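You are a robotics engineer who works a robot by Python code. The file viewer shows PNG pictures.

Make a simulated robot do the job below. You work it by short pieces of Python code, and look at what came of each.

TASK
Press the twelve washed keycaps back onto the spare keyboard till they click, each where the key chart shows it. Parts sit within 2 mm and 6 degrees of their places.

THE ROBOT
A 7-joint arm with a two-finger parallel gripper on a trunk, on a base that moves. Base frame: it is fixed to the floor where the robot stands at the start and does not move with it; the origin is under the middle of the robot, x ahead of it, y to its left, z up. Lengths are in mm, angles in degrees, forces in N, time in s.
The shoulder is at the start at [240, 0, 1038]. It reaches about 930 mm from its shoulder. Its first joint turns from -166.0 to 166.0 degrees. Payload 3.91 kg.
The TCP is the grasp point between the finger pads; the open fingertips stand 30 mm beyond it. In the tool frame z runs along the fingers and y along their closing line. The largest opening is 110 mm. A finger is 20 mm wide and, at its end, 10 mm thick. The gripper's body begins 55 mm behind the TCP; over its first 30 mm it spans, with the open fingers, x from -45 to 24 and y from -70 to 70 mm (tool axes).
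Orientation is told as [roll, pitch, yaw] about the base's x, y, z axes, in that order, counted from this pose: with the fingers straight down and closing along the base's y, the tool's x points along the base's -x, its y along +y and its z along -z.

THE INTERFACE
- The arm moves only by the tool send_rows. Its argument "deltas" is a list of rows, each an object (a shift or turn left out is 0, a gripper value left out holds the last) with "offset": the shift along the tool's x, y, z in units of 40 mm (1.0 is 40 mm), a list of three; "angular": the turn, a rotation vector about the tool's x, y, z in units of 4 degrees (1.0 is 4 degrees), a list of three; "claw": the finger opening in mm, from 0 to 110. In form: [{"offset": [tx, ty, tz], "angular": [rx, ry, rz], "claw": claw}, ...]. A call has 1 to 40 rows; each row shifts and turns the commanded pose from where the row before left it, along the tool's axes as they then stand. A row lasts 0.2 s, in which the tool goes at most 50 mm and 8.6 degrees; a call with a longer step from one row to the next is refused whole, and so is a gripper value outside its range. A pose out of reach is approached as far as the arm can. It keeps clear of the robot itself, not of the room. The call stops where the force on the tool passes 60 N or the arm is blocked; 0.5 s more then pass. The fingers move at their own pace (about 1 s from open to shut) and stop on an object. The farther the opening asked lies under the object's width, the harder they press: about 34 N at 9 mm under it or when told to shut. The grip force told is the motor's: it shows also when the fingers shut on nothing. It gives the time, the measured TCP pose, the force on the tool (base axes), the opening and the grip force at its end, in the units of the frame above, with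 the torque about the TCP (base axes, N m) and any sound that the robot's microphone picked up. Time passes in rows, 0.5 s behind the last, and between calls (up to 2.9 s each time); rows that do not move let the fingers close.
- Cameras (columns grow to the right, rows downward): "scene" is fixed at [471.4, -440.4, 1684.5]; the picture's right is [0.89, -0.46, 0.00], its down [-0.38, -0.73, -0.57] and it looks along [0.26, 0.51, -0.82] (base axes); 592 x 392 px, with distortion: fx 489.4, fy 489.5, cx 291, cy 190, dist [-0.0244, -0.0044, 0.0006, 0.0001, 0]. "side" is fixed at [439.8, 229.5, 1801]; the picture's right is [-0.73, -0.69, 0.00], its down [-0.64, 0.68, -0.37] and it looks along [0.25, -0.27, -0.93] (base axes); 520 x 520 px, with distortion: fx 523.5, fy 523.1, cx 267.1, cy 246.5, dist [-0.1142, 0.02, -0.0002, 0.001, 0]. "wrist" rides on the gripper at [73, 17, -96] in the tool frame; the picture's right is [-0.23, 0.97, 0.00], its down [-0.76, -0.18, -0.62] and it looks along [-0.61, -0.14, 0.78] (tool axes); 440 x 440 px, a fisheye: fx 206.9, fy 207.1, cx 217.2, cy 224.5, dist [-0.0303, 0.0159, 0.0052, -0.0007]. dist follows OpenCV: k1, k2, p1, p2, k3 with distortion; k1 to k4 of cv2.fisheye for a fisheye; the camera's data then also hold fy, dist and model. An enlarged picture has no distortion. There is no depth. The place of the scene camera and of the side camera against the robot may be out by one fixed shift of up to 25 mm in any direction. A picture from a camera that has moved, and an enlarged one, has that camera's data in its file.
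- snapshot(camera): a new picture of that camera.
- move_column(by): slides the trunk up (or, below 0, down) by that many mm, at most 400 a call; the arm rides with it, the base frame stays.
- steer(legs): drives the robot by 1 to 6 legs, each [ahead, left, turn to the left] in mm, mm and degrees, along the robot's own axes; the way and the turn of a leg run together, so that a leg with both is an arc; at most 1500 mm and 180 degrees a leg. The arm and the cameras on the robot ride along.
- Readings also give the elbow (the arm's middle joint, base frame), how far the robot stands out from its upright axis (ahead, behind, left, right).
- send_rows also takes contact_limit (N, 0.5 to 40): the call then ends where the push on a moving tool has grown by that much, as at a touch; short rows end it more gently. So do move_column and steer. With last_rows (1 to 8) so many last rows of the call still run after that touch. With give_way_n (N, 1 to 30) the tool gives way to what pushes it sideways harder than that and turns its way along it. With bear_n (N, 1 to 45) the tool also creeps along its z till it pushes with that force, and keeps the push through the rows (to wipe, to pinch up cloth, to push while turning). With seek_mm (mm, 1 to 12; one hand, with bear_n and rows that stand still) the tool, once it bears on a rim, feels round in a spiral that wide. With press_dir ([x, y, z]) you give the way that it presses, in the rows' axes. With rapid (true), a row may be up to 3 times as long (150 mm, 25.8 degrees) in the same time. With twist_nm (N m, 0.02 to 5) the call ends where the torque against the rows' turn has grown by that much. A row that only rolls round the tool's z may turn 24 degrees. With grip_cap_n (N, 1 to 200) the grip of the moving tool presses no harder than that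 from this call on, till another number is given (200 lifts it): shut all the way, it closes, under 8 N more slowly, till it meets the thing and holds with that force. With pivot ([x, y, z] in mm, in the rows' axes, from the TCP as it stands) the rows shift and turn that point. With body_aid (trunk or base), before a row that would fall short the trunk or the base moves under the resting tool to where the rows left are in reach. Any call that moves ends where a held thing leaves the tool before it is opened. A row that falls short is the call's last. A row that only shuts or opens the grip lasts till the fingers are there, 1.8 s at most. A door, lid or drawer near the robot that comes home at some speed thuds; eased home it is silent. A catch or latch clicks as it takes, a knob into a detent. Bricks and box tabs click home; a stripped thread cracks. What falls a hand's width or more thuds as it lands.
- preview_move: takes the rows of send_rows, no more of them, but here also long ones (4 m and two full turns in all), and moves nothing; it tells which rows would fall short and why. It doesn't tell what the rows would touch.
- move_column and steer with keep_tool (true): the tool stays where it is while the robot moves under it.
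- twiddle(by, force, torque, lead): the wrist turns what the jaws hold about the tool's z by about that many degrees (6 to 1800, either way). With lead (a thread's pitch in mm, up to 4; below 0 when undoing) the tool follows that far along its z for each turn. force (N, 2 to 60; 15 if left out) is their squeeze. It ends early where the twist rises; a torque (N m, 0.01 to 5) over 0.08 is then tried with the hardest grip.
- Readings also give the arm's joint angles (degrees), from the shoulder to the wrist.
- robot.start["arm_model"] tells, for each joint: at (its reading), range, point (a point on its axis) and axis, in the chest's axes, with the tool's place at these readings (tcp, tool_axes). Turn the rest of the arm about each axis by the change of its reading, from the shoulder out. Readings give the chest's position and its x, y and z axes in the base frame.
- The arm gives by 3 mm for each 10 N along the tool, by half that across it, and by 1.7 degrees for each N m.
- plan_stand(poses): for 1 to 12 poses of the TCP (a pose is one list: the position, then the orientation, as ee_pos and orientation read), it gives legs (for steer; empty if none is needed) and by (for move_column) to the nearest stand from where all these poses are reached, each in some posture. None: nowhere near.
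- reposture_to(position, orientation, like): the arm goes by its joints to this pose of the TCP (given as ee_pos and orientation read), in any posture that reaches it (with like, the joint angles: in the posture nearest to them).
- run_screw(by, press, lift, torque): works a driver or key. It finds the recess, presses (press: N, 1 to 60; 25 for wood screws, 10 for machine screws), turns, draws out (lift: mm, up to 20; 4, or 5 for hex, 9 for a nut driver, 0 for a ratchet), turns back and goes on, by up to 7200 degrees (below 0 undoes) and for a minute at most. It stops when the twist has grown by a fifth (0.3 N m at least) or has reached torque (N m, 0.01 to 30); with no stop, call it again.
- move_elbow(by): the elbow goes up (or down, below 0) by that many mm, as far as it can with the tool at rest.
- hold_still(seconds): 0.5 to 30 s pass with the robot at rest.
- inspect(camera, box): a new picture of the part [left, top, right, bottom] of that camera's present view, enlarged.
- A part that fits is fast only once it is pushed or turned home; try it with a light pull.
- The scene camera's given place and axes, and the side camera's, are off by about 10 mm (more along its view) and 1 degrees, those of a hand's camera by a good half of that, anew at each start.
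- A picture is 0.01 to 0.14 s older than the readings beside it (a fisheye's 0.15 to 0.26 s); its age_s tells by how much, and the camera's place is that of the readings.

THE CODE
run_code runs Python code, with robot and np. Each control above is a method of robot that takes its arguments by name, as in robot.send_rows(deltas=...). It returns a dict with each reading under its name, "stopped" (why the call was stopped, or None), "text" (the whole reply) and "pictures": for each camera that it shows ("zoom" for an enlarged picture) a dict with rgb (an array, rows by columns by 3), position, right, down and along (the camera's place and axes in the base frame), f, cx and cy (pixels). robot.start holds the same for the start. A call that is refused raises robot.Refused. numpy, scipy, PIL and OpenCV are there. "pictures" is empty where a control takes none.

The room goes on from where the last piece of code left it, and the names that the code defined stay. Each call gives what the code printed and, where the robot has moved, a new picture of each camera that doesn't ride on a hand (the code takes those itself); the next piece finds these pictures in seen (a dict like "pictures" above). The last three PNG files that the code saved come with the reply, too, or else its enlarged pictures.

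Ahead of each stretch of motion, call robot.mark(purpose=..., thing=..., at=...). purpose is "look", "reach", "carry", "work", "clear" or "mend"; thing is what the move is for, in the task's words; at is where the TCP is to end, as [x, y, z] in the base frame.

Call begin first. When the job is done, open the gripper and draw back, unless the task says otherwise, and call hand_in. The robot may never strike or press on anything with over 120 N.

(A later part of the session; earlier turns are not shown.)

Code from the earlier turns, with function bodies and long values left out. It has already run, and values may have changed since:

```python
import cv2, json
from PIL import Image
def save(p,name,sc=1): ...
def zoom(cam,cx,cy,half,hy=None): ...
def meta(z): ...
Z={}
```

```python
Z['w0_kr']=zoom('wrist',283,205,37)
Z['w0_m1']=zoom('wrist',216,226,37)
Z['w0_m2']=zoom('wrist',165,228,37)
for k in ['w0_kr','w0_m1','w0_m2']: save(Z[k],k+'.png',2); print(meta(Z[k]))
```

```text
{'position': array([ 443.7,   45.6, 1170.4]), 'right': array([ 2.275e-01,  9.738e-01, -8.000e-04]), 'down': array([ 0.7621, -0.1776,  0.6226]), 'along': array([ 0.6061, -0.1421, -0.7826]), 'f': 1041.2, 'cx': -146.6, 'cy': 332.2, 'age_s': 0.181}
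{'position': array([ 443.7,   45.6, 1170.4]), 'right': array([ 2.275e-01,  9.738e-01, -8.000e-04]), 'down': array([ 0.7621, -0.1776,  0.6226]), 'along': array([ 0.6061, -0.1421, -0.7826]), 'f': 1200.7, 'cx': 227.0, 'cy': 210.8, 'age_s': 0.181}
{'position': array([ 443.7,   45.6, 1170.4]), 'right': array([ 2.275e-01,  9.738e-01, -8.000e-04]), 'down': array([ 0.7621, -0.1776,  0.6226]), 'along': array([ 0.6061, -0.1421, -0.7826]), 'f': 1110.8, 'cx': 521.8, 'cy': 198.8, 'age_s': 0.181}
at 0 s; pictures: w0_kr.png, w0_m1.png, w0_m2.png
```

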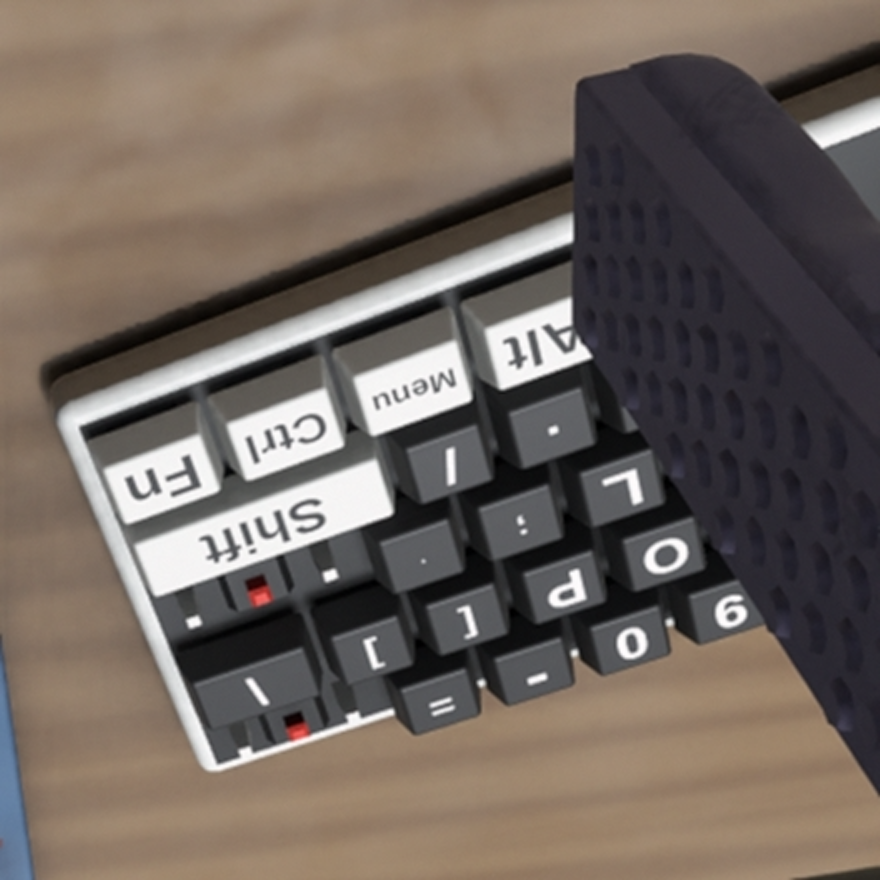

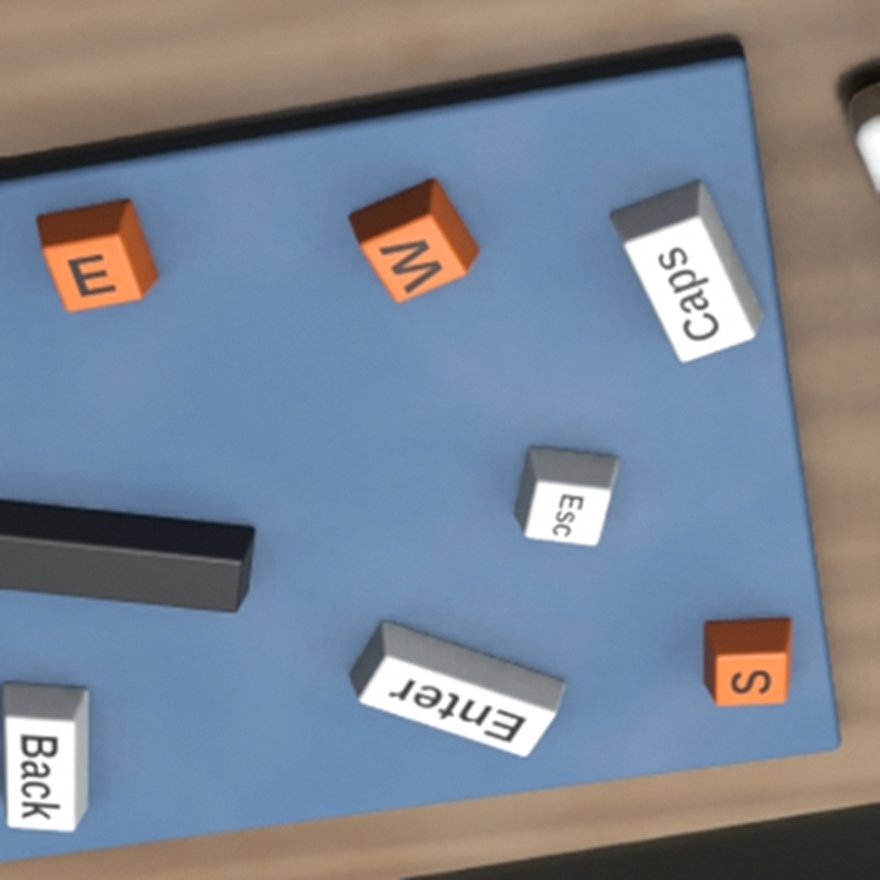

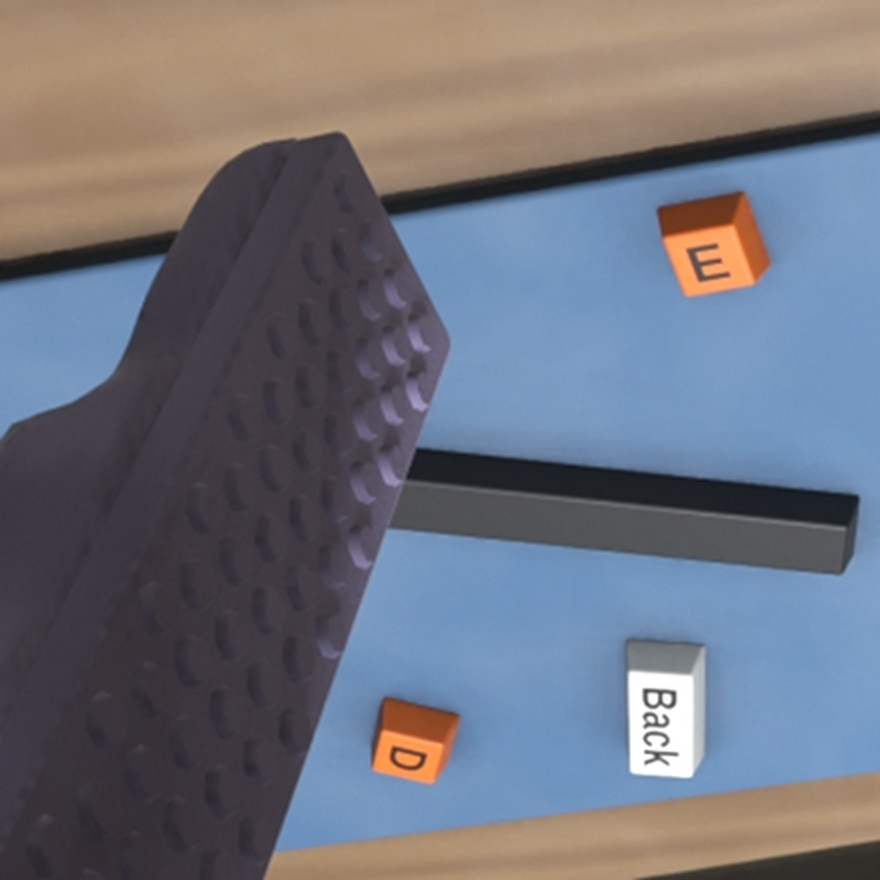

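```python
from scipy.spatial.transform import Rotation as Rot
from scipy.optimize import least_squares
from scipy import ndimage as ndi
np.set_printoptions(precision=2,suppress=True,linewidth=160)
PIT=19.05
KEY={'Esc':(0.5,0,1),'Back':(14,0,2),'Tab':(.75,1,1.5),'W':(3,1,1),'E':(4,1,1),'Caps':(.875,2,1.75),'A':(2.25,2,1),'S':(3.25,2,1),'D':(4.25,2,1),'Enter':(13.875,2,2.25),'Shift':(1.125,3,2.25),'Space':(6.875,4,6.25)}
NAMES=list(KEY)
def kloc(n): return np.array([(KEY[n][0]-7.5)*PIT,(2-KEY[n][1])*PIT,0])
def Rz(a): return Rot.from_euler('z',a,degrees=True).as_matrix()
stem_obs={'s_kl':dict(Esc=(133,618),Tab=(250,660),Caps=(357,716),Shift=(478,758),A=(462,566),S=(537,458),D=(609,352),W=(421,417),E=(495,312),Space=(994,211)),
's_kr':dict(Back=(391,263),Enter=(577,397)),
'c_kl':dict(Esc=(495,57),Tab=(426,114),Caps=(348,166),Shift=(278,226),A=(424,246),S=(479,305),D=(535,365),W=(549,244),E=(604,303),Space=(513,628)),
'c_kr':dict(Space=(120,105),Back=(911,369),Enter=(730,471)),
'w0_kl':dict(Shift=(605,382),Caps=(618,438),Tab=(620,495),Esc=(631,546),A=(505,477),S=(425,505),D=(348,531),W=(442,554),E=(367,580),Space=(144,485)),
'w0_kr':dict(Enter=(261,598),Back=(299,732))}
# TL,TR,BR,BL
cap_obs={'s_m1':dict(Enter=[(360,176),(584,149),(592,222),(370,251)],Esc=[(511,555),(479,484),(556,452),(590,522)],W=[(856,641),(926,675),(888,743),(817,708)],Caps=[(549,738),(694,829),(651,895),(505,803)],S=[(187,466),(146,405),(213,361),(254,420)]),
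's_m2':dict(Tab=[(611,170),(552,275),(481,241),(541,139)],D=[(281,378),(266,311),(342,296),(358,362)],Shift=[(932,486),(771,352),(820,304),(984,436)],A=[(681,773),(750,815),(707,876),(638,832)]),
's_m3':dict(Back=[(329,212),(244,59),(315,28),(402,180)],Space=[(259,451),(861,194),(895,258),(290,516)],E=[(681,762),(626,817),(568,765),(624,710)]),
'c_m1':dict(S=[(745,113),(820,97),(845,161),(769,179)],Esc=[(563,339),(644,334),(652,404),(568,410)],Enter=[(991,323),(958,515),(873,503),(908,313)],Caps=[(372,317),(237,401),(192,349),(327,265)],W=[(365,592),(303,641),(250,587),(312,538)]),
'c_m2':dict(Back=[(808,244),(1008,219),(1025,294),(823,322)],E=[(99,371),(63,298),(139,265),(176,336)],D=[(1054,541),(1141,547),(1141,631),(1051,625)],Space=[(569,101),(667,755),(581,760),(490,108)]),
'c_m3':dict(Tab=[(984,469),(870,359),(932,301),(1046,410)],Shift=[(483,673),(704,555),(753,636),(532,756)],A=[(230,278),(159,329),(103,260),(174,209)]),
'w0_m1':dict(Esc=[(611,489),(597,546),(524,540),(537,482)],Enter=[(526,757),(359,698),(390,653),(556,711)],Caps=[(683,362),(624,243),(698,218),(756,338)],Back=[(78,721),(75,831),(8,828),(6,717)])}
def camR(z): 
    M=np.array([z['right'],z['down'],z['along']]).T
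    u,s,vt=np.linalg.svd(M); return u@vt
def proj(z,P,d=np.zeros(6)):
    R=camR(z); C=z['position']+R@d[:3]; R=R@Rot.from_rotvec(np.radians(d[3:6])).as_matrix()
    q=(np.atleast_2d(P)-C)@R
    return np.c_[z['f']*q[:,0]/q[:,2]+z['cx'],z['f']*q[:,1]/q[:,2]+z['cy']]
def ray(z,uv,d=np.zeros(6)):
    R=camR(z); C=z['position']+R@d[:3]; R=R@Rot.from_rotvec(np.radians(d[3:6])).as_matrix()
    v=R@np.array([(uv[0]-z['cx'])/z['f'],(uv[1]-z['cy'])/z['f'],1]); return C,v/np.linalg.norm(v)
def h(p): return (np.array(p,float)+.5)/2-.5
def tri(rs):
    A=sum(np.eye(3)-np.outer(v,v) for C,v in rs); b=sum((np.eye(3)-np.outer(v,v))@C for C,v in rs); return np.linalg.solve(A,b)
for n in ['Esc','Shift','Space','Back']:
    print(n,tri([ray(Z[k],h(o[n])) for k,o in stem_obs.items() if n in o and k[0]!='w']),tri([ray(Z[k],h(o[n])) for k,o in stem_obs.items() if n in o]))
cap0={}
for n in NAMES:
    P=np.array([tri([ray(Z[k],h(o[n][i])) for k,o in cap_obs.items() if n in o and k[0]!='w']) for i in range(4)])
    r=P[1]-P[0]+P[2]-P[3]
    cap0[n]=np.r_[P.mean(0)[:2],np.degrees(np.arctan2(r[1],r[0]))]
    print(n,P.mean(0),cap0[n][2],np.linalg.norm(r)/2,np.linalg.norm(P[0]-P[3]+P[1]-P[2])/2,P[:,2])
```

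```text
Esc [664.61 340.64 904.06] [670.58 340.75 879.22]
Shift [613.41 319.15 903.22] [618.44 317.13 881.82]
Space [614.51 213.38 898.88] [614.6  207.53 896.06]
Back [714.14  99.38 897.68] [714.3   99.07 885.34]
Esc [701.77   0.14 887.74] -22.292147265718906 13.310836355288197 13.471964827759582 [887.76 887.66 887.53 888.02]
Back [ 744.08 -116.53  887.79] -19.652365480422677 31.295397064626684 13.25238873363797 [887.57 888.02 888.09 887.47]
Tab [ 728.89 -219.96  888.27] 104.65257600903749 22.416894697100993 13.280609306450646 [888.79 887.99 887.98 888.34]
W [641.47 -13.76 887.14] -164.28899116432976 12.686781853016507 12.86841878388081 [886.93 886.94 887.29 887.41]
E [631.89 -66.95 886.38] 89.35058932237534 13.223043178742548 12.735843654454687 [885.91 886.79 886.65 886.18]
Caps [658.11  30.54 888.36] -169.91810925422595 27.070772448027636 12.541789894387303 [888.15 888.56 888.51 888.23]
A [ 636.01 -151.29  886.3 ] -170.84913918523426 13.154739178065736 13.269565671076522 [886.19 886.07 886.19 886.74]
S [750.5   25.96 888.78] -12.561146823939925 12.741202385843701 13.103167620785147 [889.21 889.09 888.39 888.45]
D [ 740.8  -174.08  888.04] -34.50931529153504 12.756427469053984 13.3365185267607 [887.69 888.8  888.18 887.5 ]
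Enter [744.82 -30.99 888.13] -127.98752474488663 36.21084097696143 13.339844889954412 [888.74 887.83 887.62 888.33]
Shift [ 665.32 -231.46  887.63] 0.16246735328836873 35.858934435464604 13.149613765059236 [887.21 888.5  887.77 887.03]
Space [ 685.17 -114.43  887.35] -111.48037299891222 109.18938863573537 12.539953769789625 [887.37 887.39 887.62 887.02]
at 0 s; pictures: none, as the robot has not moved
```

```python
FIX={'LCtrl':(.625,4,1.25),'Sys':(1.875,4,1.25),'LAlt':(3.125,4,1.25),'RAlt':(10.625,4,1.25),'Menu':(11.875,4,1.25),'RCtrl':(13.125,4,1.25),'Fn':(14.375,4,1.25),'RShift':(13.625,3,2.75)}
KEY.update(FIX)
class Par:
    def __init__(s): s.v={}; s.p={}; s.s={}
    def add(s,k,v,sig=None,prior=None):
        s.v[k]=np.atleast_1d(np.array(v,float)); s.p[k]=s.v[k].copy() if prior is None else np.array(prior,float); s.s[k]=None if sig is None else np.ones(len(s.v[k]))*np.array(sig,float)
    def solve(s,fun,keys,loss='soft_l1',nfev=30):
        def setx(x):
            i=0
            for k in keys: n=len(s.v[k]); s.v[k]=x[i:i+n].copy(); i+=n
        def f(x):
            setx(x); r=fun(s.v)
            r=np.sign(r)*np.sqrt(np.log1p(r*r)) if loss=='cauchy' else np.sign(r)*np.sqrt(2*(np.sqrt(1+r*r)-1))
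            return np.concatenate([r]+[(s.v[k]-s.p[k])/s.s[k] for k in keys if s.s[k] is not None])
        def jac(x):
            f0=f(x); J=np.empty((len(f0),len(x)))
            for i in range(len(x)):
                y=x.copy(); y[i]+=1e-4; J[:,i]=(f(y)-f0)/1e-4
            return J
        o=least_squares(f,np.concatenate([s.v[k] for k in keys]),jac=jac,x_scale='jac',max_nfev=nfev); setx(o.x)
        sd=np.sqrt(np.diag(np.linalg.pinv(o.jac.T@o.jac))); s.sd={}; i=0
        for k in keys: n=len(s.v[k]); s.sd[k]=sd[i:i+n]; i+=n
        return o
M=Par()
M.add('s',np.zeros(6),[15,15,20,1,1,1]); M.add('c',np.zeros(6),[15,15,20,1,1,1]); M.add('w',np.zeros(6),[3,3,4,.4,.4,.4])
M.add('kb',[655,210,890,-78.4]); M.add('kbt',[0,0],[.001,.001]); M.add('matz',[870]); M.add('shape',[18.05,13.2,9.5],[1,1,2]); M.add('seat',[5.],5)
for n in NAMES: M.add(n,cap0[n])
SG=np.array([[-1,1],[1,1],[1,-1],[-1,-1]])
def capV(n,shape):
    e=(KEY[n][2]-1)*PIT
    b,t,H=shape
    return np.r_[np.c_[SG*[(t+e)/2,t/2],np.zeros(4)],np.c_[SG*[(b+e)/2,b/2],-H*np.ones(4)]]   # origin = top centre
def kbR(v): return Rz(v['kb'][3])@Rot.from_rotvec(np.radians([*v['kbt'],0])).as_matrix()
def stemP(v,n): return v['kb'][:3]+kbR(v)@kloc(n)
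def cappose(v,n,seated=False):
    if n in FIX or seated: return kbR(v),v['kb'][:3]+kbR(v)@(kloc(n)+[0,0,v['seat'][0]])
    return Rz(v[n][2]),np.array([v[n][0],v[n][1],v['matz'][0]+v['shape'][2]])
def capW(v,n,seated=False):
    R,t=cappose(v,n,seated); return capV(n,v['shape'])@R.T+t
cap_obs['s_kl']=dict(LCtrl=[(463,903),(541,795),(607,847),(535,955)],LAlt=[(651,621),(729,521),(794,572),(722,672)])
cap_obs['c_kr']=dict(Fn=[(581,552),(646,626),(584,665),(520,591)],RAlt=[(344,289),(402,355),(342,392),(283,324)])
cap_obs['s_kr']=dict(Fn=[(737,489),(804,393),(877,437),(812,536)],RAlt=[(485,867),(554,769),(627,815),(556,917)])
cap_obs['c_kl']=dict(LAlt=[(301,332),(353,391),(295,424),(243,364)])
def res_pts(v,caps=True):
    r=[]
    for k,o in stem_obs.items():
        r.append((proj(Z[k],np.array([stemP(v,n) for n in o]),v[k[0]])-h(list(o.values()))).ravel()/.5)
    if caps:
      for k,o in cap_obs.items():
        for n,c in o.items(): r.append((proj(Z[k],capW(v,n)[:4],v[k[0]])-h(c)).ravel()/1.)
    return np.concatenate(r)
keys=['s','c','w','kb','matz','shape','seat']+NAMES
o=M.solve(res_pts,keys,nfev=60)
print(np.sqrt(np.mean(res_pts(M.v)**2)))
for k in keys: print(k,M.v[k],M.sd[k])
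```

```text
1.044200489384559
s [-9.18 -0.58 25.79 -0.17 -0.4  -0.34] [3.91 3.88 3.78 0.14 0.18 0.32]
c [14.32  4.57 17.19 -0.83  1.24 -0.35] [4.44 3.94 3.76 0.12 0.21 0.29]
w [-0.02 -0.14 -2.31 -0.   -0.27  0.24] [2.9  2.9  3.82 0.18 0.23 0.27]
kb [685.94 213.97 837.04 -78.62] [3.59 3.3  3.65 0.34]
matz [818.69] [4.15]
shape [18.05 13.66  9.5 ] [1.   0.05 2.  ]
seat [4.06] [0.22]
Esc [734.7   -2.95 -22.29] [3.44 3.45 0.78]
Back [ 779.28 -123.72  -19.51] [3.57 3.6  0.51]
Tab [ 763.89 -231.12  105.11] [3.79 3.57 0.63]
W [ 671.69  -17.44 -164.93] [3.44 3.28 0.83]
E [661.67 -72.47  88.9 ] [3.49 3.26 0.84]
Caps [ 689.24   28.55 -169.58] [3.42 3.32 0.56]
A [ 666.15 -159.71 -170.74] [3.62 3.28 0.81]
S [785.83  24.   -11.36] [3.44 3.61 0.89]
D [ 776.14 -183.44  -33.33] [3.68 3.6  0.88]
Enter [ 779.81  -35.04 -128.57] [3.47 3.59 0.51]
Shift [ 697.24 -242.94    0.09] [3.81 3.38 0.5 ]
Space [ 717.56 -121.57 -111.48] [3.56 3.41 0.37]
at 0 s; pictures: none, as the robot has not moved
```

```python
M.add('pit',[19.05],1.0)
def kloc(n,p=None):
    p=M.v['pit'][0]
    return np.array([(KEY[n][0]-7.5)*p,(2-KEY[n][1])*p,0])
def capV(n,shape):
    e=(KEY[n][2]-1)*M.v['pit'][0]
    b,t,H=shape
    return np.r_[np.c_[SG*[(t+e)/2,t/2],np.zeros(4)],np.c_[SG*[(b+e)/2,b/2],-H*np.ones(4)]]
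o=M.solve(res_pts,keys+['pit'],nfev=60)
print(np.sqrt(np.mean(res_pts(M.v)**2)))
for k in keys[:7]+['pit']: print(k,M.v[k],M.sd[k])
FACES=[(0,1,2,3)]+[(i,i+4,(i+1)%4+4,(i+1)%4) for i in range(4)]
def vis_edges(V,C):
    cen=V.mean(0); vis=[]
    for f in FACES:
        nrm=np.cross(V[f[1]]-V[f[0]],V[f[2]]-V[f[0]]); fc=V[list(f)].mean(0)
        if nrm@(fc-cen)<0: nrm=-nrm
        vis.append(nrm@(C-fc)/np.linalg.norm(nrm)/np.linalg.norm(C-fc))
    E=[]
    for i in range(4):
        j=(i+1)%4
        if vis[i+1]>0.2: E+= [(i,j,'in'),(i+4,j+4,'bot')]
        elif vis[i+1]<-0.02: E.append((i,j,'sil'))
        a,b=vis[i+1],vis[(i-1)%4+1]
        if max(a,b)>0.2 and min(a,b)<-0.02: E.append((i,i+4,'vsil'))
        elif min(a,b)>0.2: E.append((i,i+4,'vin'))
    return E
def draw(z,Vs,d,name,sc=2,pts=None):
    im=cv2.resize(z['rgb'],None,fx=sc,fy=sc,interpolation=cv2.INTER_CUBIC).copy()
    C,_=ray(z,(0,0),d)
    for V in Vs:
        q=(proj(z,V,d)+.5)*sc-.5
        if np.abs(q).max()>5000: continue
        for i,j,t in vis_edges(V,C): cv2.line(im,tuple(np.int32(q[i]*16)),tuple(np.int32(q[j]*16)),(0,255,0),1,cv2.LINE_AA,4)
    if pts is not None:
        for p in (np.array(pts)+.5)*sc-.5:
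            if np.abs(p).max()<5000: cv2.circle(im,tuple(np.int32(p*16)),24,(0,255,255),-1,cv2.LINE_AA,4)
    if name: Image.fromarray(im).save(name)
    return im
for k in ['c_m1','w0_m1','c_kr']:
    draw(Z[k],[capW(M.v,n) for n in KEY],M.v[k[0]],k+'o.png',pts=proj(Z[k],np.array([stemP(M.v,n) for n in NAMES]),M.v[k[0]]))
```

```text
1.0443172357944257
s [-11.24  -1.95  16.72  -0.17  -0.4   -0.33] [ 4.63  4.23 11.5   0.14  0.18  0.32]
c [18.27  5.71  7.63 -0.82  1.24 -0.35] [ 6.51  4.19 12.06  0.12  0.21  0.29]
w [ 0.09 -0.46 -1.96  0.01 -0.28  0.24] [2.9  2.92 3.84 0.18 0.23 0.27]
kb [689.69 216.7  831.27 -78.62] [5.75 4.66 7.82 0.34]
matz [812.78] [8.21]
shape [18.05 13.88  9.5 ] [1.   0.26 2.  ]
seat [4.12] [0.23]
pit [19.35] [0.36]
at 0 s; pictures: c_m1o.png, w0_m1o.png, c_kro.png
```

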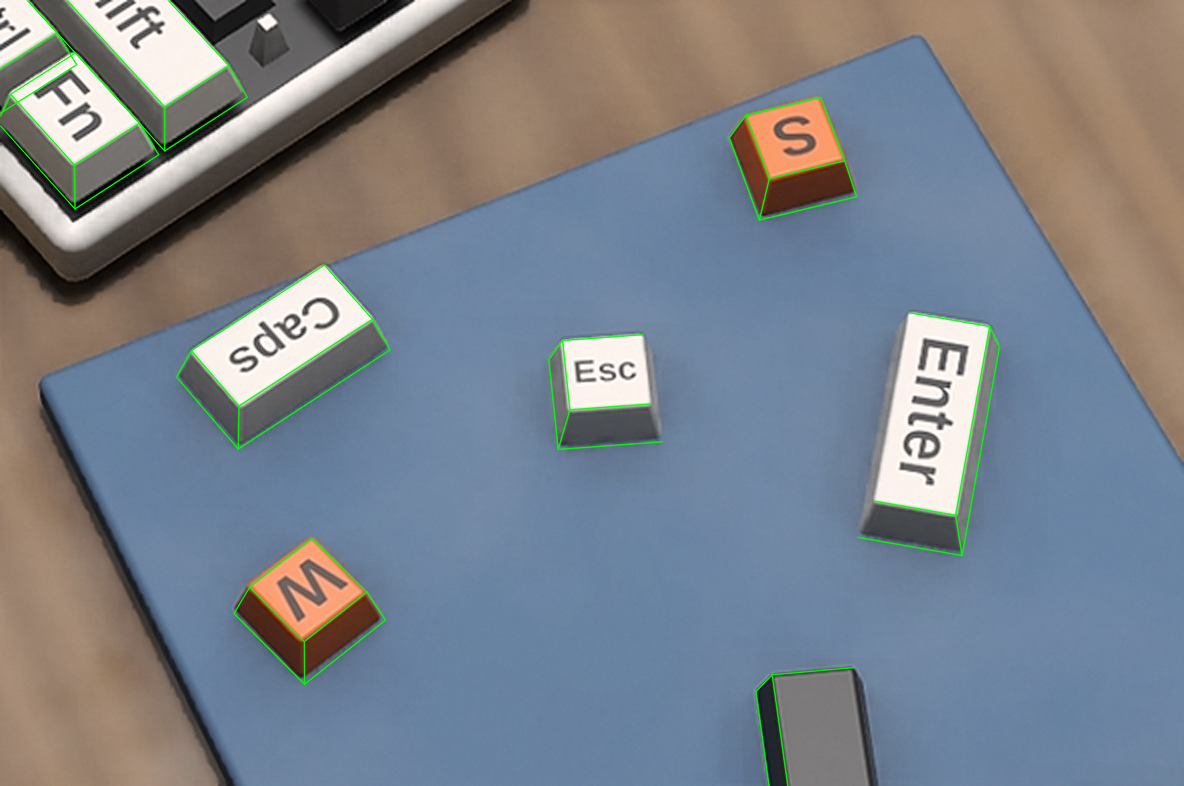

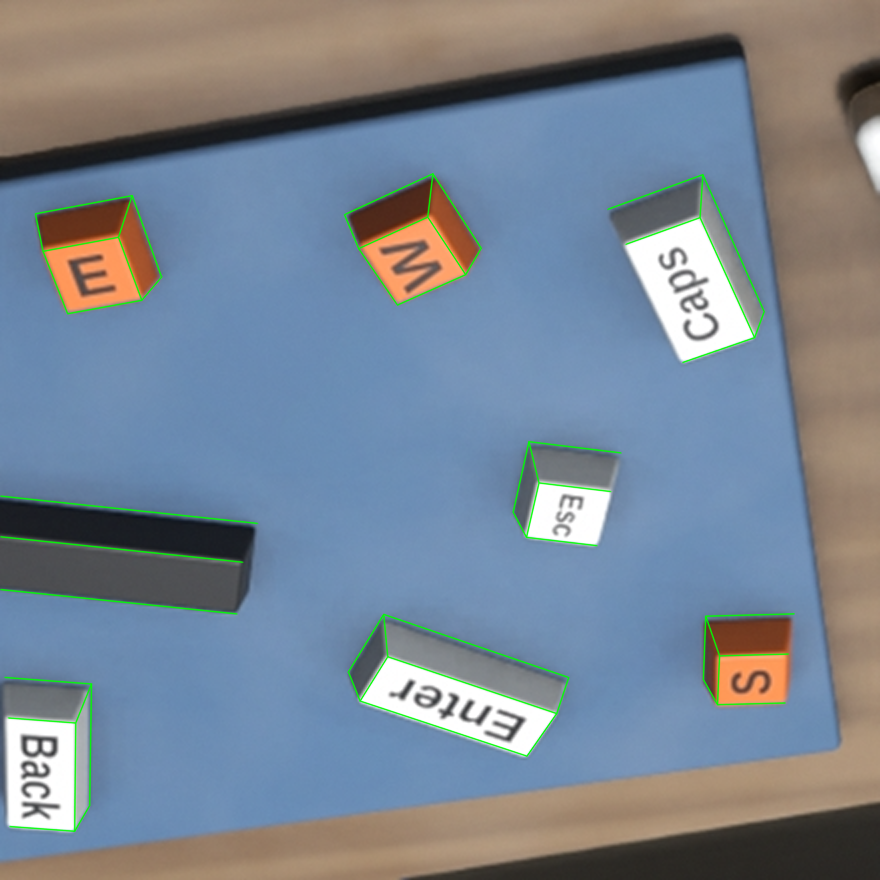

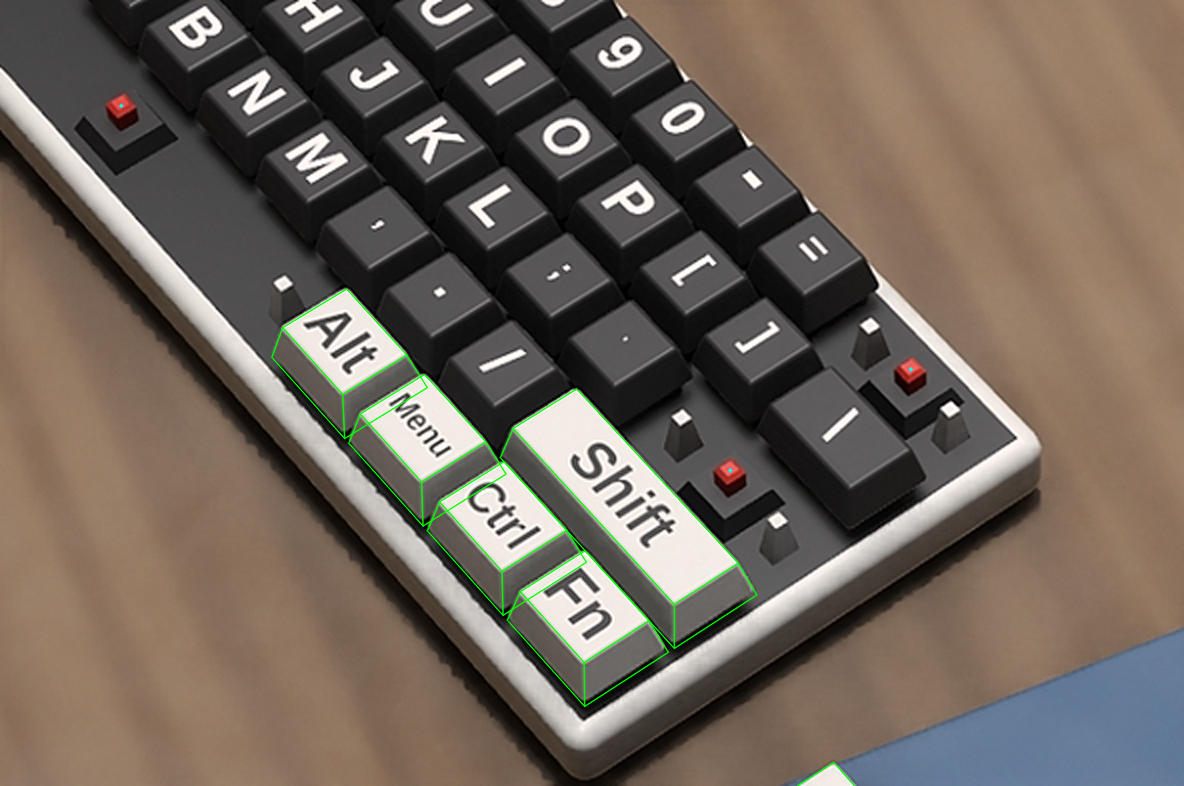

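```python
def edge_meas(z,V,d,w=4,types=('in','sil','bot','vsil'),seg=14,thr=5,mask=None,edges=None):
    if 'fl' not in z: z['fl']=cv2.GaussianBlur(z['rgb'].astype(np.float32),(0,0),0.7)
    im=z['fl']; Hh,Ww=im.shape[:2]
    C,_=ray(z,(0,0),d)
    if ((V-C)@z['along']).min()<20: return []
    q=proj(z,V,d); out=[]
    if q[:,0].max()<0 or q[:,0].min()>Ww or q[:,1].max()<0 or q[:,1].min()>Hh: return []
    ss=np.arange(-w-1,w+1.01,.25)
    for i,j,ty in (edges or vis_edges(V,C)):
        if ty not in types: continue
        L=np.linalg.norm(q[j]-q[i])
        if L<12: continue
        e=(q[j]-q[i])/L; n=np.array([-e[1],e[0]])
        ns=int(np.clip(L*.76/seg,1,4 if np.linalg.norm(V[j]-V[i])<60 else 10)); bs=np.linspace(.12,.88,ns+1)
        for a,b in zip(bs[:-1],bs[1:]):
            ts=np.linspace(a,b,9); p=proj(z,V[i]+ts[:,None]*(V[j]-V[i]),d)
            if p.min()<w+2 or p[:,0].max()>Ww-w-3 or p[:,1].max()>Hh-w-3: continue
            if mask is not None and mask[p[:,1].astype(int),p[:,0].astype(int)].any(): continue
            G=(p[:,None,:]+ss[None,:,None]*n).astype(np.float32)
            pr=np.stack([ndi.map_coordinates(im[...,c],[G[...,1],G[...,0]],order=1) for c in range(3)],-1).mean(0)
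            g=np.linalg.norm(ndi.gaussian_filter1d(pr,2,axis=0,order=1,mode='nearest'),axis=1)*4
            k=np.argmax(g[4:-4])+4
            if g[k]<thr or k in(4,len(g)-5): continue
            s=ss[k]+.25*.5*(g[k-1]-g[k+1])/(g[k-1]-2*g[k]+g[k+1])
            out.append((i,j,ts[4],*(p[4]+s*n),*n,s,g[k]))
    return np.array(out)
def edge_res(z,V,d,m):
    i=m[:,0].astype(int); j=m[:,1].astype(int)
    p=proj(z,V[i]+m[:,2:3]*(V[j]-V[i]),d)
    return ((p-m[:,3:5])*m[:,5:7]).sum(1)
def dcam(v,k): return v[k[0]]
EM={}
def collect(ks,w=4,names=None):
    for k in ks:
        for n in (names or KEY):
            m=edge_meas(Z[k],capW(M.v,n),dcam(M.v,k),w=w,types=('in','sil') if n in FIX else ('in','sil','bot','vsil'),thr=12,mask=Z[k].get('mask'))
            EM.pop((k,n),None)
            if len(m)>=3: EM[k,n]=m
def res_edges(v):
    W={n:capW(v,n) for n in set(n for k,n in EM)}
    return np.concatenate([edge_res(Z[k],W[n],dcam(v,k),m)/.4 for (k,n),m in EM.items()])
M.v['shape'][2]=8.5
M.s['pit'][:]=0.3
for w in (4,2.5):
    collect(list(Z),w)
    o=M.solve(lambda v:np.r_[res_pts(v,False),res_edges(v)],keys+['pit'],nfev=25)
    r=res_edges(M.v); print(len(r),np.median(abs(r))*.4,np.sqrt(np.mean(res_pts(M.v,False)**2))*.5)
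for k in keys+['pit']: print(k,M.v[k],M.sd[k])
```

```text
746 0.18636701890146867 0.370115704589876
773 0.1700277149063926 0.3660561373558829
s [-10.19  -3.7   21.18  -0.12  -0.19   0.87] [3.59 3.33 7.93 0.06 0.13 0.3 ]
c [ 8.54  8.08  7.4  -0.89  1.96  0.66] [5.04 3.45 8.26 0.06 0.19 0.27]
w [ 0.87  0.43 -1.04 -0.01 -1.02  1.14] [2.9  2.9  3.82 0.04 0.2  0.25]
kb [693.27 211.09 832.91 -79.88] [4.5  3.84 5.64 0.32]
matz [815.38] [5.81]
shape [17.69 14.19  8.56] [0.22 0.17 0.12]
seat [4.53] [0.1]
Esc [737.79  -9.12 -23.44] [4.78 3.41 0.81]
Back [ 780.35 -132.27  -20.39] [5.24 4.04 0.37]
Tab [ 762.61 -240.39  103.68] [5.23 4.79 0.47]
W [ 673.78  -22.11 -167.77] [4.26 3.28 0.52]
E [662.5  -77.75  87.45] [4.21 3.46 0.53]
Caps [ 692.66   23.62 -170.41] [4.39 3.25 0.39]
A [ 665.31 -166.02 -172.58] [4.33 4.01 0.52]
S [790.19  16.89 -11.42] [5.25 3.52 0.68]
D [ 775.87 -192.46  -34.39] [5.27 4.44 0.6 ]
Enter [ 783.    -42.63 -129.95] [5.2  3.62 0.43]
Shift [ 694.91 -250.8    -0.94] [4.7  4.75 0.39]
Space [ 718.12 -128.71 -112.69] [4.7  3.87 0.32]
pit [19.26] [0.23]
at 0 s; pictures: none, as the robot has not moved
```

```python
R0=np.diag([-1.,1,-1])
def toolR(o): return Rot.from_euler('xyz',o,degrees=True).as_matrix()@R0
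st=robot.start
Rt=toolR(st['orientation']); pt=np.array(st['ee_pos'])
print('cam in tool',Rt.T@(Z['w0_kr']['position']-pt),'\n',Rt.T@camR(Z['w0_kr'])*100)
for k,y,ob in (('w0_m2',-55,[(343,132),(450,343)]),('w0_kr',55,[(578,78),(574,322)])):
    P=np.array([[10,y,30],[-10,y,30]])@Rt.T+pt
    print(k,proj(Z[k],P)*2,proj(Z[k],P,M.v['w'])*2,ob)
    for d in (np.zeros(6),M.v['w']):
      for u in ob:
        C,vv=ray(Z[k],h(u),d); C=Rt.T@(C-pt); vv=Rt.T@vv
        print('   z30',C+vv*(30-C[2])/vv[2],' y',C+vv*(y-C[1])/vv[1])
M.s['kbt'][:]=2
o=M.solve(lambda v:np.r_[res_pts(v,False),res_edges(v)],keys+['pit','kbt'],nfev=25)
r=res_edges(M.v); print(len(r),np.median(abs(r))*.4,np.sqrt(np.mean(res_pts(M.v,False)**2))*.5)
for k in keys[:7]+['pit','kbt']: print(k,M.v[k],M.sd[k])
def rect(z,d,R,t,wx,wy,res=.05):
    xs=np.arange(-wx,wx+1e-6,res); ys=np.arange(wy,-wy-1e-6,-res); X,Y=np.meshgrid(xs,ys)
    q=proj(z,np.c_[X.ravel(),Y.ravel(),0*X.ravel()]@R.T+t,d).reshape(*X.shape,2).astype(np.float32)
    return cv2.remap(z['rgb'],q[...,0],q[...,1],cv2.INTER_CUBIC)
ims=[rect(Z[k],M.v[k[0]],*cappose(M.v,'S'),8,8) for k in ('s_m1','c_m1','w0_m1')]
ims2=[rect(Z[k],M.v[k[0]],*cappose(M.v,n),8,8) for k,n in (('s_m1','W'),('c_m2','E'),('c_m2','D'))]
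R_,t_=cappose(M.v,'Shift')
ims3=[rect(Z['c_m3'],M.v['c'],*cappose(M.v,'A'),8,8),rect(Z['c_m1'],M.v['c'],*cappose(M.v,'Esc'),8,8),rect(Z['c_m3'],M.v['c'],R_,t_-R_[:,0]*8,8,8)]
save(np.vstack([np.hstack(ims),np.hstack(ims2),np.hstack(ims3)]),'S.png')
```

```text
cam in tool [ 72.2  17.8 -95.8] 
 [[-22.75 -76.22 -60.61]
 [ 97.38 -17.76 -14.22]
 [  0.07 -62.26  78.26]]
w0_m2 [[184.5  124.85]
 [313.88 359.18]] [[217.35 138.75]
 [349.41 367.7 ]] [(343, 132), (450, 343)]
   z30 [  7.16 -45.07  30.  ]  y [ -3.12 -55.    49.88]
   z30 [-10.8  -44.99  30.  ]  y [-24.04 -55.    50.07]
   z30 [  8.41 -46.64  30.  ]  y [  0.24 -55.    46.22]
   z30 [ -9.71 -47.05  30.  ]  y [-19.63 -55.    45.35]
w0_kr [[509.87  67.34]
 [508.05 339.96]] [[520.15  44.91]
 [525.48 317.55]] [(578, 78), (574, 322)]
   z30 [ 8.35 59.15 30.  ]  y [14.76 55.   17.36]
   z30 [-9.54 59.34 30.  ]  y [-1.   55.   16.86]
   z30 [ 6.88 58.48 30.  ]  y [12.61 55.   18.89]
   z30 [-11.15  58.19  30.  ]  y [-4.41 55.   19.75]
773 0.16638806330859246 0.3887815866907512
s [-9.99 -3.74 21.13 -0.13 -0.22  0.85] [3.6  3.33 7.93 0.06 0.13 0.3 ]
c [ 8.43  8.34  7.68 -0.86  1.96  0.62] [5.05 3.5  8.26 0.07 0.19 0.27]
w [ 0.86  0.41 -1.08 -0.02 -0.98  1.13] [2.9  2.9  3.82 0.05 0.2  0.25]
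kb [693.25 211.33 833.03 -79.85] [4.51 3.84 5.64 0.32]
matz [815.55] [5.81]
shape [17.69 14.18  8.56] [0.22 0.17 0.12]
seat [4.84] [0.14]
pit [19.25] [0.23]
kbt [0.39 0.03] [0.13 0.05]
at 0 s; pictures: S.png
```

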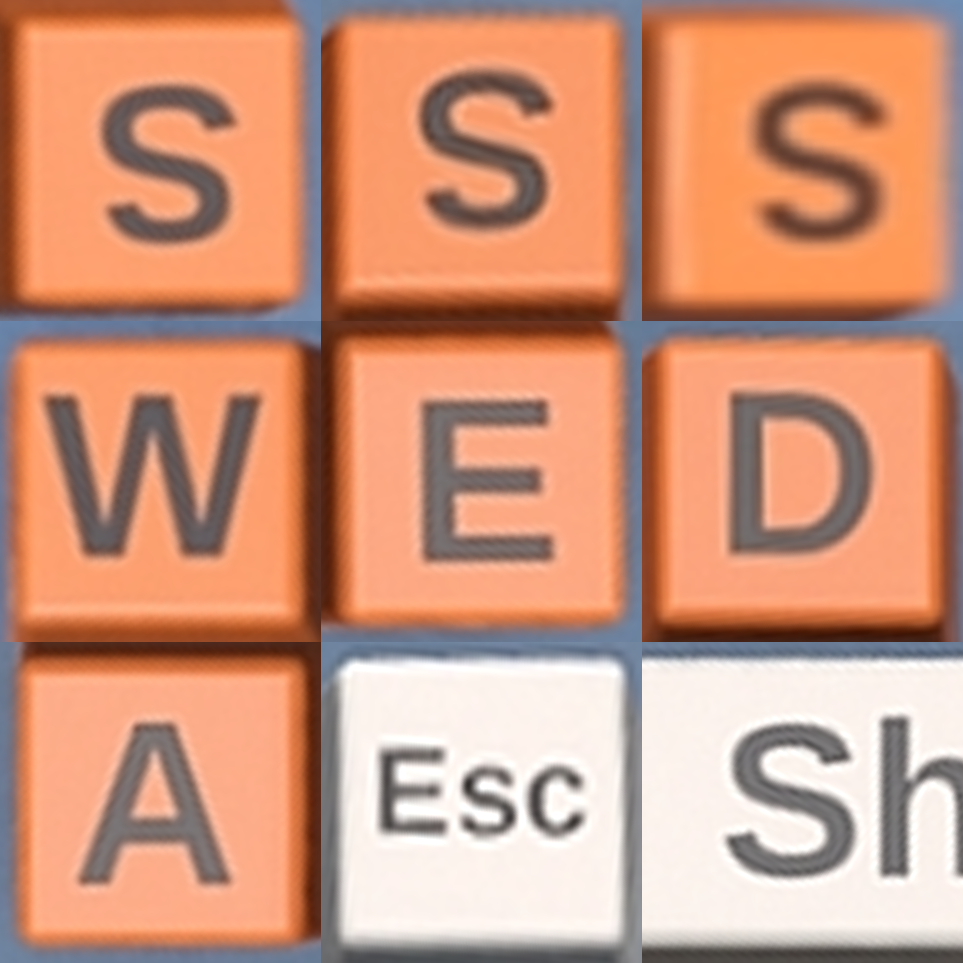

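```python
def glyph(im):
    g=im[...,0].astype(float); m=(g<(np.percentile(g,80)+np.percentile(g,3))/2)
    lab,nn=ndi.label(m); best=max(range(1,nn+1),key=lambda i:(lab[90:230,90:220]==i).sum())
    ys,xs=np.where(lab==best); a=(lab==best)[ys.min():ys.max()+1,xs.min():xs.max()+1]
    return cv2.resize(a.astype(np.float32),(100,120))
ref=glyph(ims3[2])
for im in ims:
    g=glyph(im); print('as is',np.corrcoef(g.ravel(),ref.ravel())[0,1],'turned',np.corrcoef(g[::-1,::-1].ravel(),ref.ravel())[0,1])
M.v['S'][2]-=180; M.v['Tab'][2]-=360; M.v['E'][2]-=360
M.v['kbt'][:]=0
M.s['w']=np.array([5,5,6,.6,.6,.6])
M.add('fing',[9.7,30,0],[.4,.5,.4])
def res_fing(v):
    r=[]; a,zt,e=v['fing']
    for k,y,ob in (('w0_m2',-55-e,[(343,132),(450,343)]),('w0_kr',55+e,[(578,78),(574,322)])):
        P=np.array([[a,y,zt],[-a,y,zt]])@toolR(st['orientation']).T+st['ee_pos']
        r.append((proj(Z[k],P,v['w'])-h(ob)).ravel()/2)
    return np.concatenate(r)
collect(list(Z),2.5)
o=M.solve(lambda v:np.r_[res_pts(v,False),res_edges(v),res_fing(v)],keys+['pit','fing'],nfev=40)
for k in keys+['pit','fing']: print(k,M.v[k],M.sd[k])
print(res_fing(M.v))
last=robot.start
def cur(): return np.array(last['ee_pos'],float),toolR(last['orientation'])
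YAW=0.
def rows_from(poses,claws=None,start=None):
    p,R=start or cur(); rows=[]
    for i,(q,Q) in enumerate(poses):
        row={'offset':[float(x) for x in R.T@(q-p)/40],'angular':[float(x) for x in np.degrees(Rot.from_matrix(R.T@Q).as_rotvec())/4]}
        if claws is not None and claws[i] is not None: row['claw']=float(claws[i])
        rows.append(row); p,R=q,Q
    return rows
def arc(p0,y0,p1,y1,up0=0,up1=0,vmax=42,wmax=8.0,y_from=0.,y_to=1.):
    p0=np.array(p0,float); p1=np.array(p1,float); s=np.linspace(0,1,401)[:,None]
    a=p0+[0,0,up0]; b=p1+[0,0,up1]
    cp=[p0,a,a,b,b,p1]
    from math import comb
    P=sum(comb(5,i)*s**i*(1-s)**(5-i)*cp[i] for i in range(6))
    u=np.clip((s[:,0]-y_from)/(y_to-y_from),0,1); Y=y0+(y1-y0)*(3*u*u-2*u**3)
    c=np.r_[0,np.cumsum(np.maximum(np.linalg.norm(np.diff(P,axis=0),axis=1)/vmax,abs(np.diff(Y))/wmax))]
    n=2
    while True:
        w=np.minimum(1,np.minimum(np.arange(1,n+1)/3.,np.arange(n,0,-1)/4.))
        if w.sum()>=c[-1]: break
        n+=1
    t=np.cumsum(w)/w.sum()*c[-1]
    return [(np.array([np.interp(x,c,P[:,k]) for k in range(3)]),toolR([0,0,np.interp(x,c,Y)])) for x in t]
tgt=np.r_[M.v['Caps'][:2],M.v['matz'][0]+9+30+45]
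ps=arc(cur()[0],0,tgt,M.v['Caps'][2],0,50)
rows=rows_from(ps,[None]*(len(ps)-8)+[30]*8)
print(len(rows),tgt); print(robot.preview_move(deltas=rows)['text'])
```

```text
as is 0.7593468393609506 turned 0.9425808331867004
as is 0.7494111522108088 turned 0.9461827601692276
as is 0.7642368768701514 turned 0.9150863711056159
s [-1.17 -5.07 17.52 -0.11 -0.39  0.38] [1.9  1.65 7.34 0.06 0.08 0.17]
c [10.2   8.62  1.63 -0.9   1.66  0.22] [3.52 1.37 7.78 0.06 0.11 0.15]
w [-5.88  1.29 -7.52 -0.01 -0.69  0.73] [0.34 0.4  1.2  0.04 0.12 0.14]
kb [686.26 207.1  839.41 -79.35] [3.07 2.05 4.2  0.18]
matz [821.93] [4.4]
shape [17.64 14.15  8.54] [0.21 0.17 0.12]
seat [4.52] [0.1]
Esc [732.72 -12.11 -22.72] [3.56 0.94 0.79]
Back [ 776.29 -134.53  -19.85] [4.1  2.25 0.25]
Tab [ 759.6  -242.53 -255.77] [3.96 3.46 0.39]
W [ 668.98  -25.65 -167.25] [2.82 0.94 0.44]
E [ 658.25  -81.25 -272.02] [2.71 1.53 0.45]
Caps [ 687.39   20.14 -169.88] [3.03 0.61 0.28]
A [ 661.87 -169.26 -172.06] [2.8  2.55 0.44]
S [ 784.72   14.32 -190.87] [4.17 0.9  0.63]
D [ 772.38 -194.61  -33.86] [4.08 2.92 0.53]
Enter [ 778.1   -45.11 -129.42] [4.1  1.32 0.34]
Shift [ 692.17 -253.53   -0.4 ] [3.2  3.55 0.29]
Space [ 714.19 -131.56 -112.16] [3.38 2.15 0.18]
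pit [19.21] [0.23]
fing [ 9.47 30.03 -0.04] [0.18 0.5  0.39]
[-0.26  0.95  0.51  0.72 -0.4  -0.99  0.11 -0.59]
24 [687.39  20.14 905.93]
every row is in reach
at 0 s; pictures: scene, side
```

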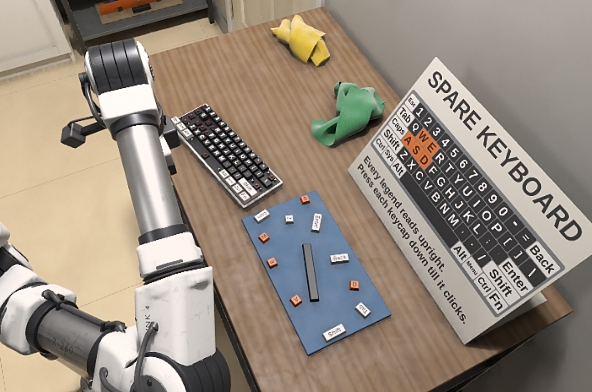

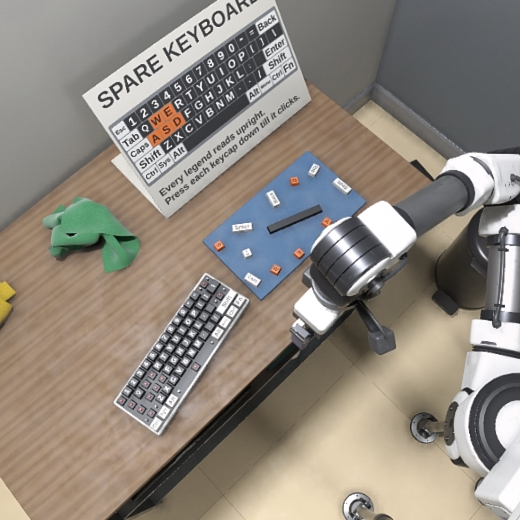

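```python
def rawray(cam,uv):
    z=robot.start['pictures'][cam]; K=np.array([[z['f'],0,z['cx']],[0,z['fy'],z['cy']],[0,0,1]])
    u=cv2.undistortPoints(np.array([[uv]],float),K,z['dist'],P=K).ravel()
    return ray(z,u,M.v['s' if cam=='side' else 'c'])
ch=[tri([rawray('scene',a),rawray('side',b)]) for a,b in (((347,172),(167,218)),((435,57),(82,95)),((466,344),(311,99)))]
print(np.array(ch))
assert min(c[0] for c in ch)>830
LOG=[]
def show(r,full=False):
    if full: print(r['text']); return
    ex={k:v for k,v in r.items() if k not in robot.start and k!='pictures'}
    print('t',r['time_s'],r['ee_pos'],r['orientation'],'F',r['wrist_force'],'T',r['torque'],'gap',r['finger_gap'],r['grip_force'],'stop',r['stopped'],ex)
def send(rows,full=False,**kw):
    global last
    last=robot.send_rows(deltas=rows,**kw); LOG.append({k:v for k,v in last.items() if k!='pictures'}); show(last,full); return last
robot.mark(purpose='reach',thing='Caps keycap',at=[float(x) for x in tgt])
r=send(rows,True)
w=robot.snapshot(camera='wrist')['pictures']['wrist']; save(w,'w.png',2)
```

```text
[[ 908.97   41.52  813.84]
 [1058.48   35.44 1082.34]
 [ 888.8  -380.32  819.62]]
time_s: 5.2
ee_pos: [686.3, 21.1, 905.6]
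orientation: [0.1, 0.0, -169.8]
wrist_force: [0.3, -0.3, 0.5]
torque: [0.01, 0.01, 0.03]
finger_gap: 30.1
grip_force: 0.0
joint angles: [55.2, 106.8, -90.0, 113.6, -74.6, 83.6, 47.4]
elbow: [465.9, -263.0, 1144.2]
joints allow a turn about the tool's z of: [130.0, -220.0]
trunk travel left (down, up): [-553.0, 129.0]
robot x, y, heading: [1.6, -0.6, -0.2]
stands out: [788.0, 340.0, 340.0, 340.0]
chest position: [140.0, 0.2, 1039.0]
chest axes: [[1.0, 0.0, -0.0001], [0.0, 1.0, 0.0001], [0.0001, -0.0001, 1.0]]
at 5 s; pictures: scene, side, w.png
```

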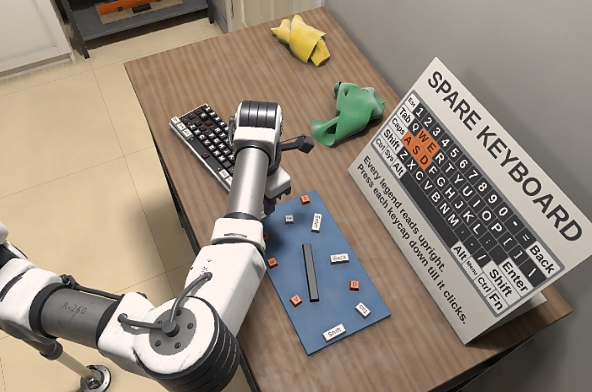

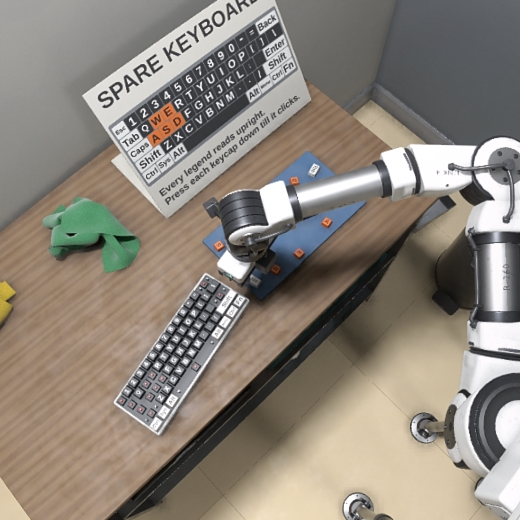

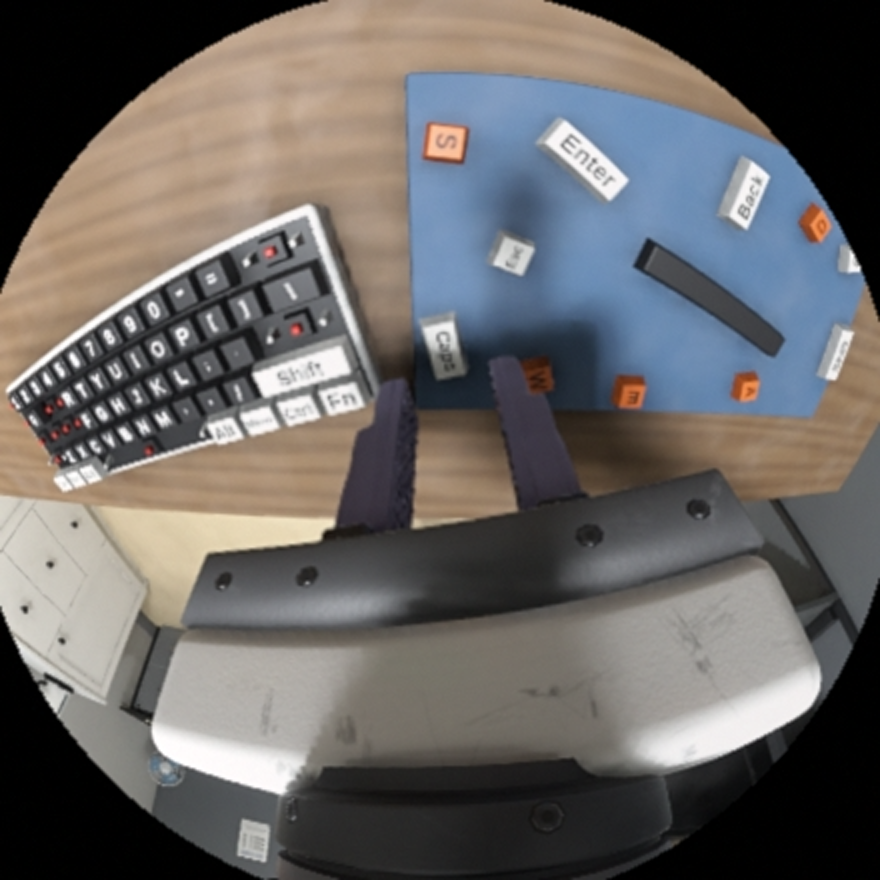

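```python
POSE={'w0':(np.array(st['ee_pos'],float),toolR(st['orientation']))}
POSE['w1']=cur()
for k,(x,y,hh) in dict(f=(226,184,37),a=(245,100,48),b=(300,95,48),c=(372,130,52),d=(340,180,50),k=(145,165,56),l=(75,190,52)).items():
    Z['w1_'+k]=zoom('wrist',x,y,hh)
p,R=cur(); print('cam in tool',R.T@(Z['w1_f']['position']-p),'\n',R.T@camR(Z['w1_f'])*100)
for k in ['w1_f','w1_k','w1_c']:
    draw(Z[k],[capW(M.v,n) for n in KEY],M.v[k[0]],k+'o.png',pts=proj(Z[k],np.array([stemP(M.v,n) for n in NAMES]),M.v[k[0]]))
```

```text
cam in tool [ 73.5   16.34 -95.07] 
 [[-22.76 -75.97 -60.92]
 [ 97.37 -17.82 -14.16]
 [ -0.1  -62.54  78.03]]
at 5 s; pictures: w1_fo.png, w1_ko.png, w1_co.png
```

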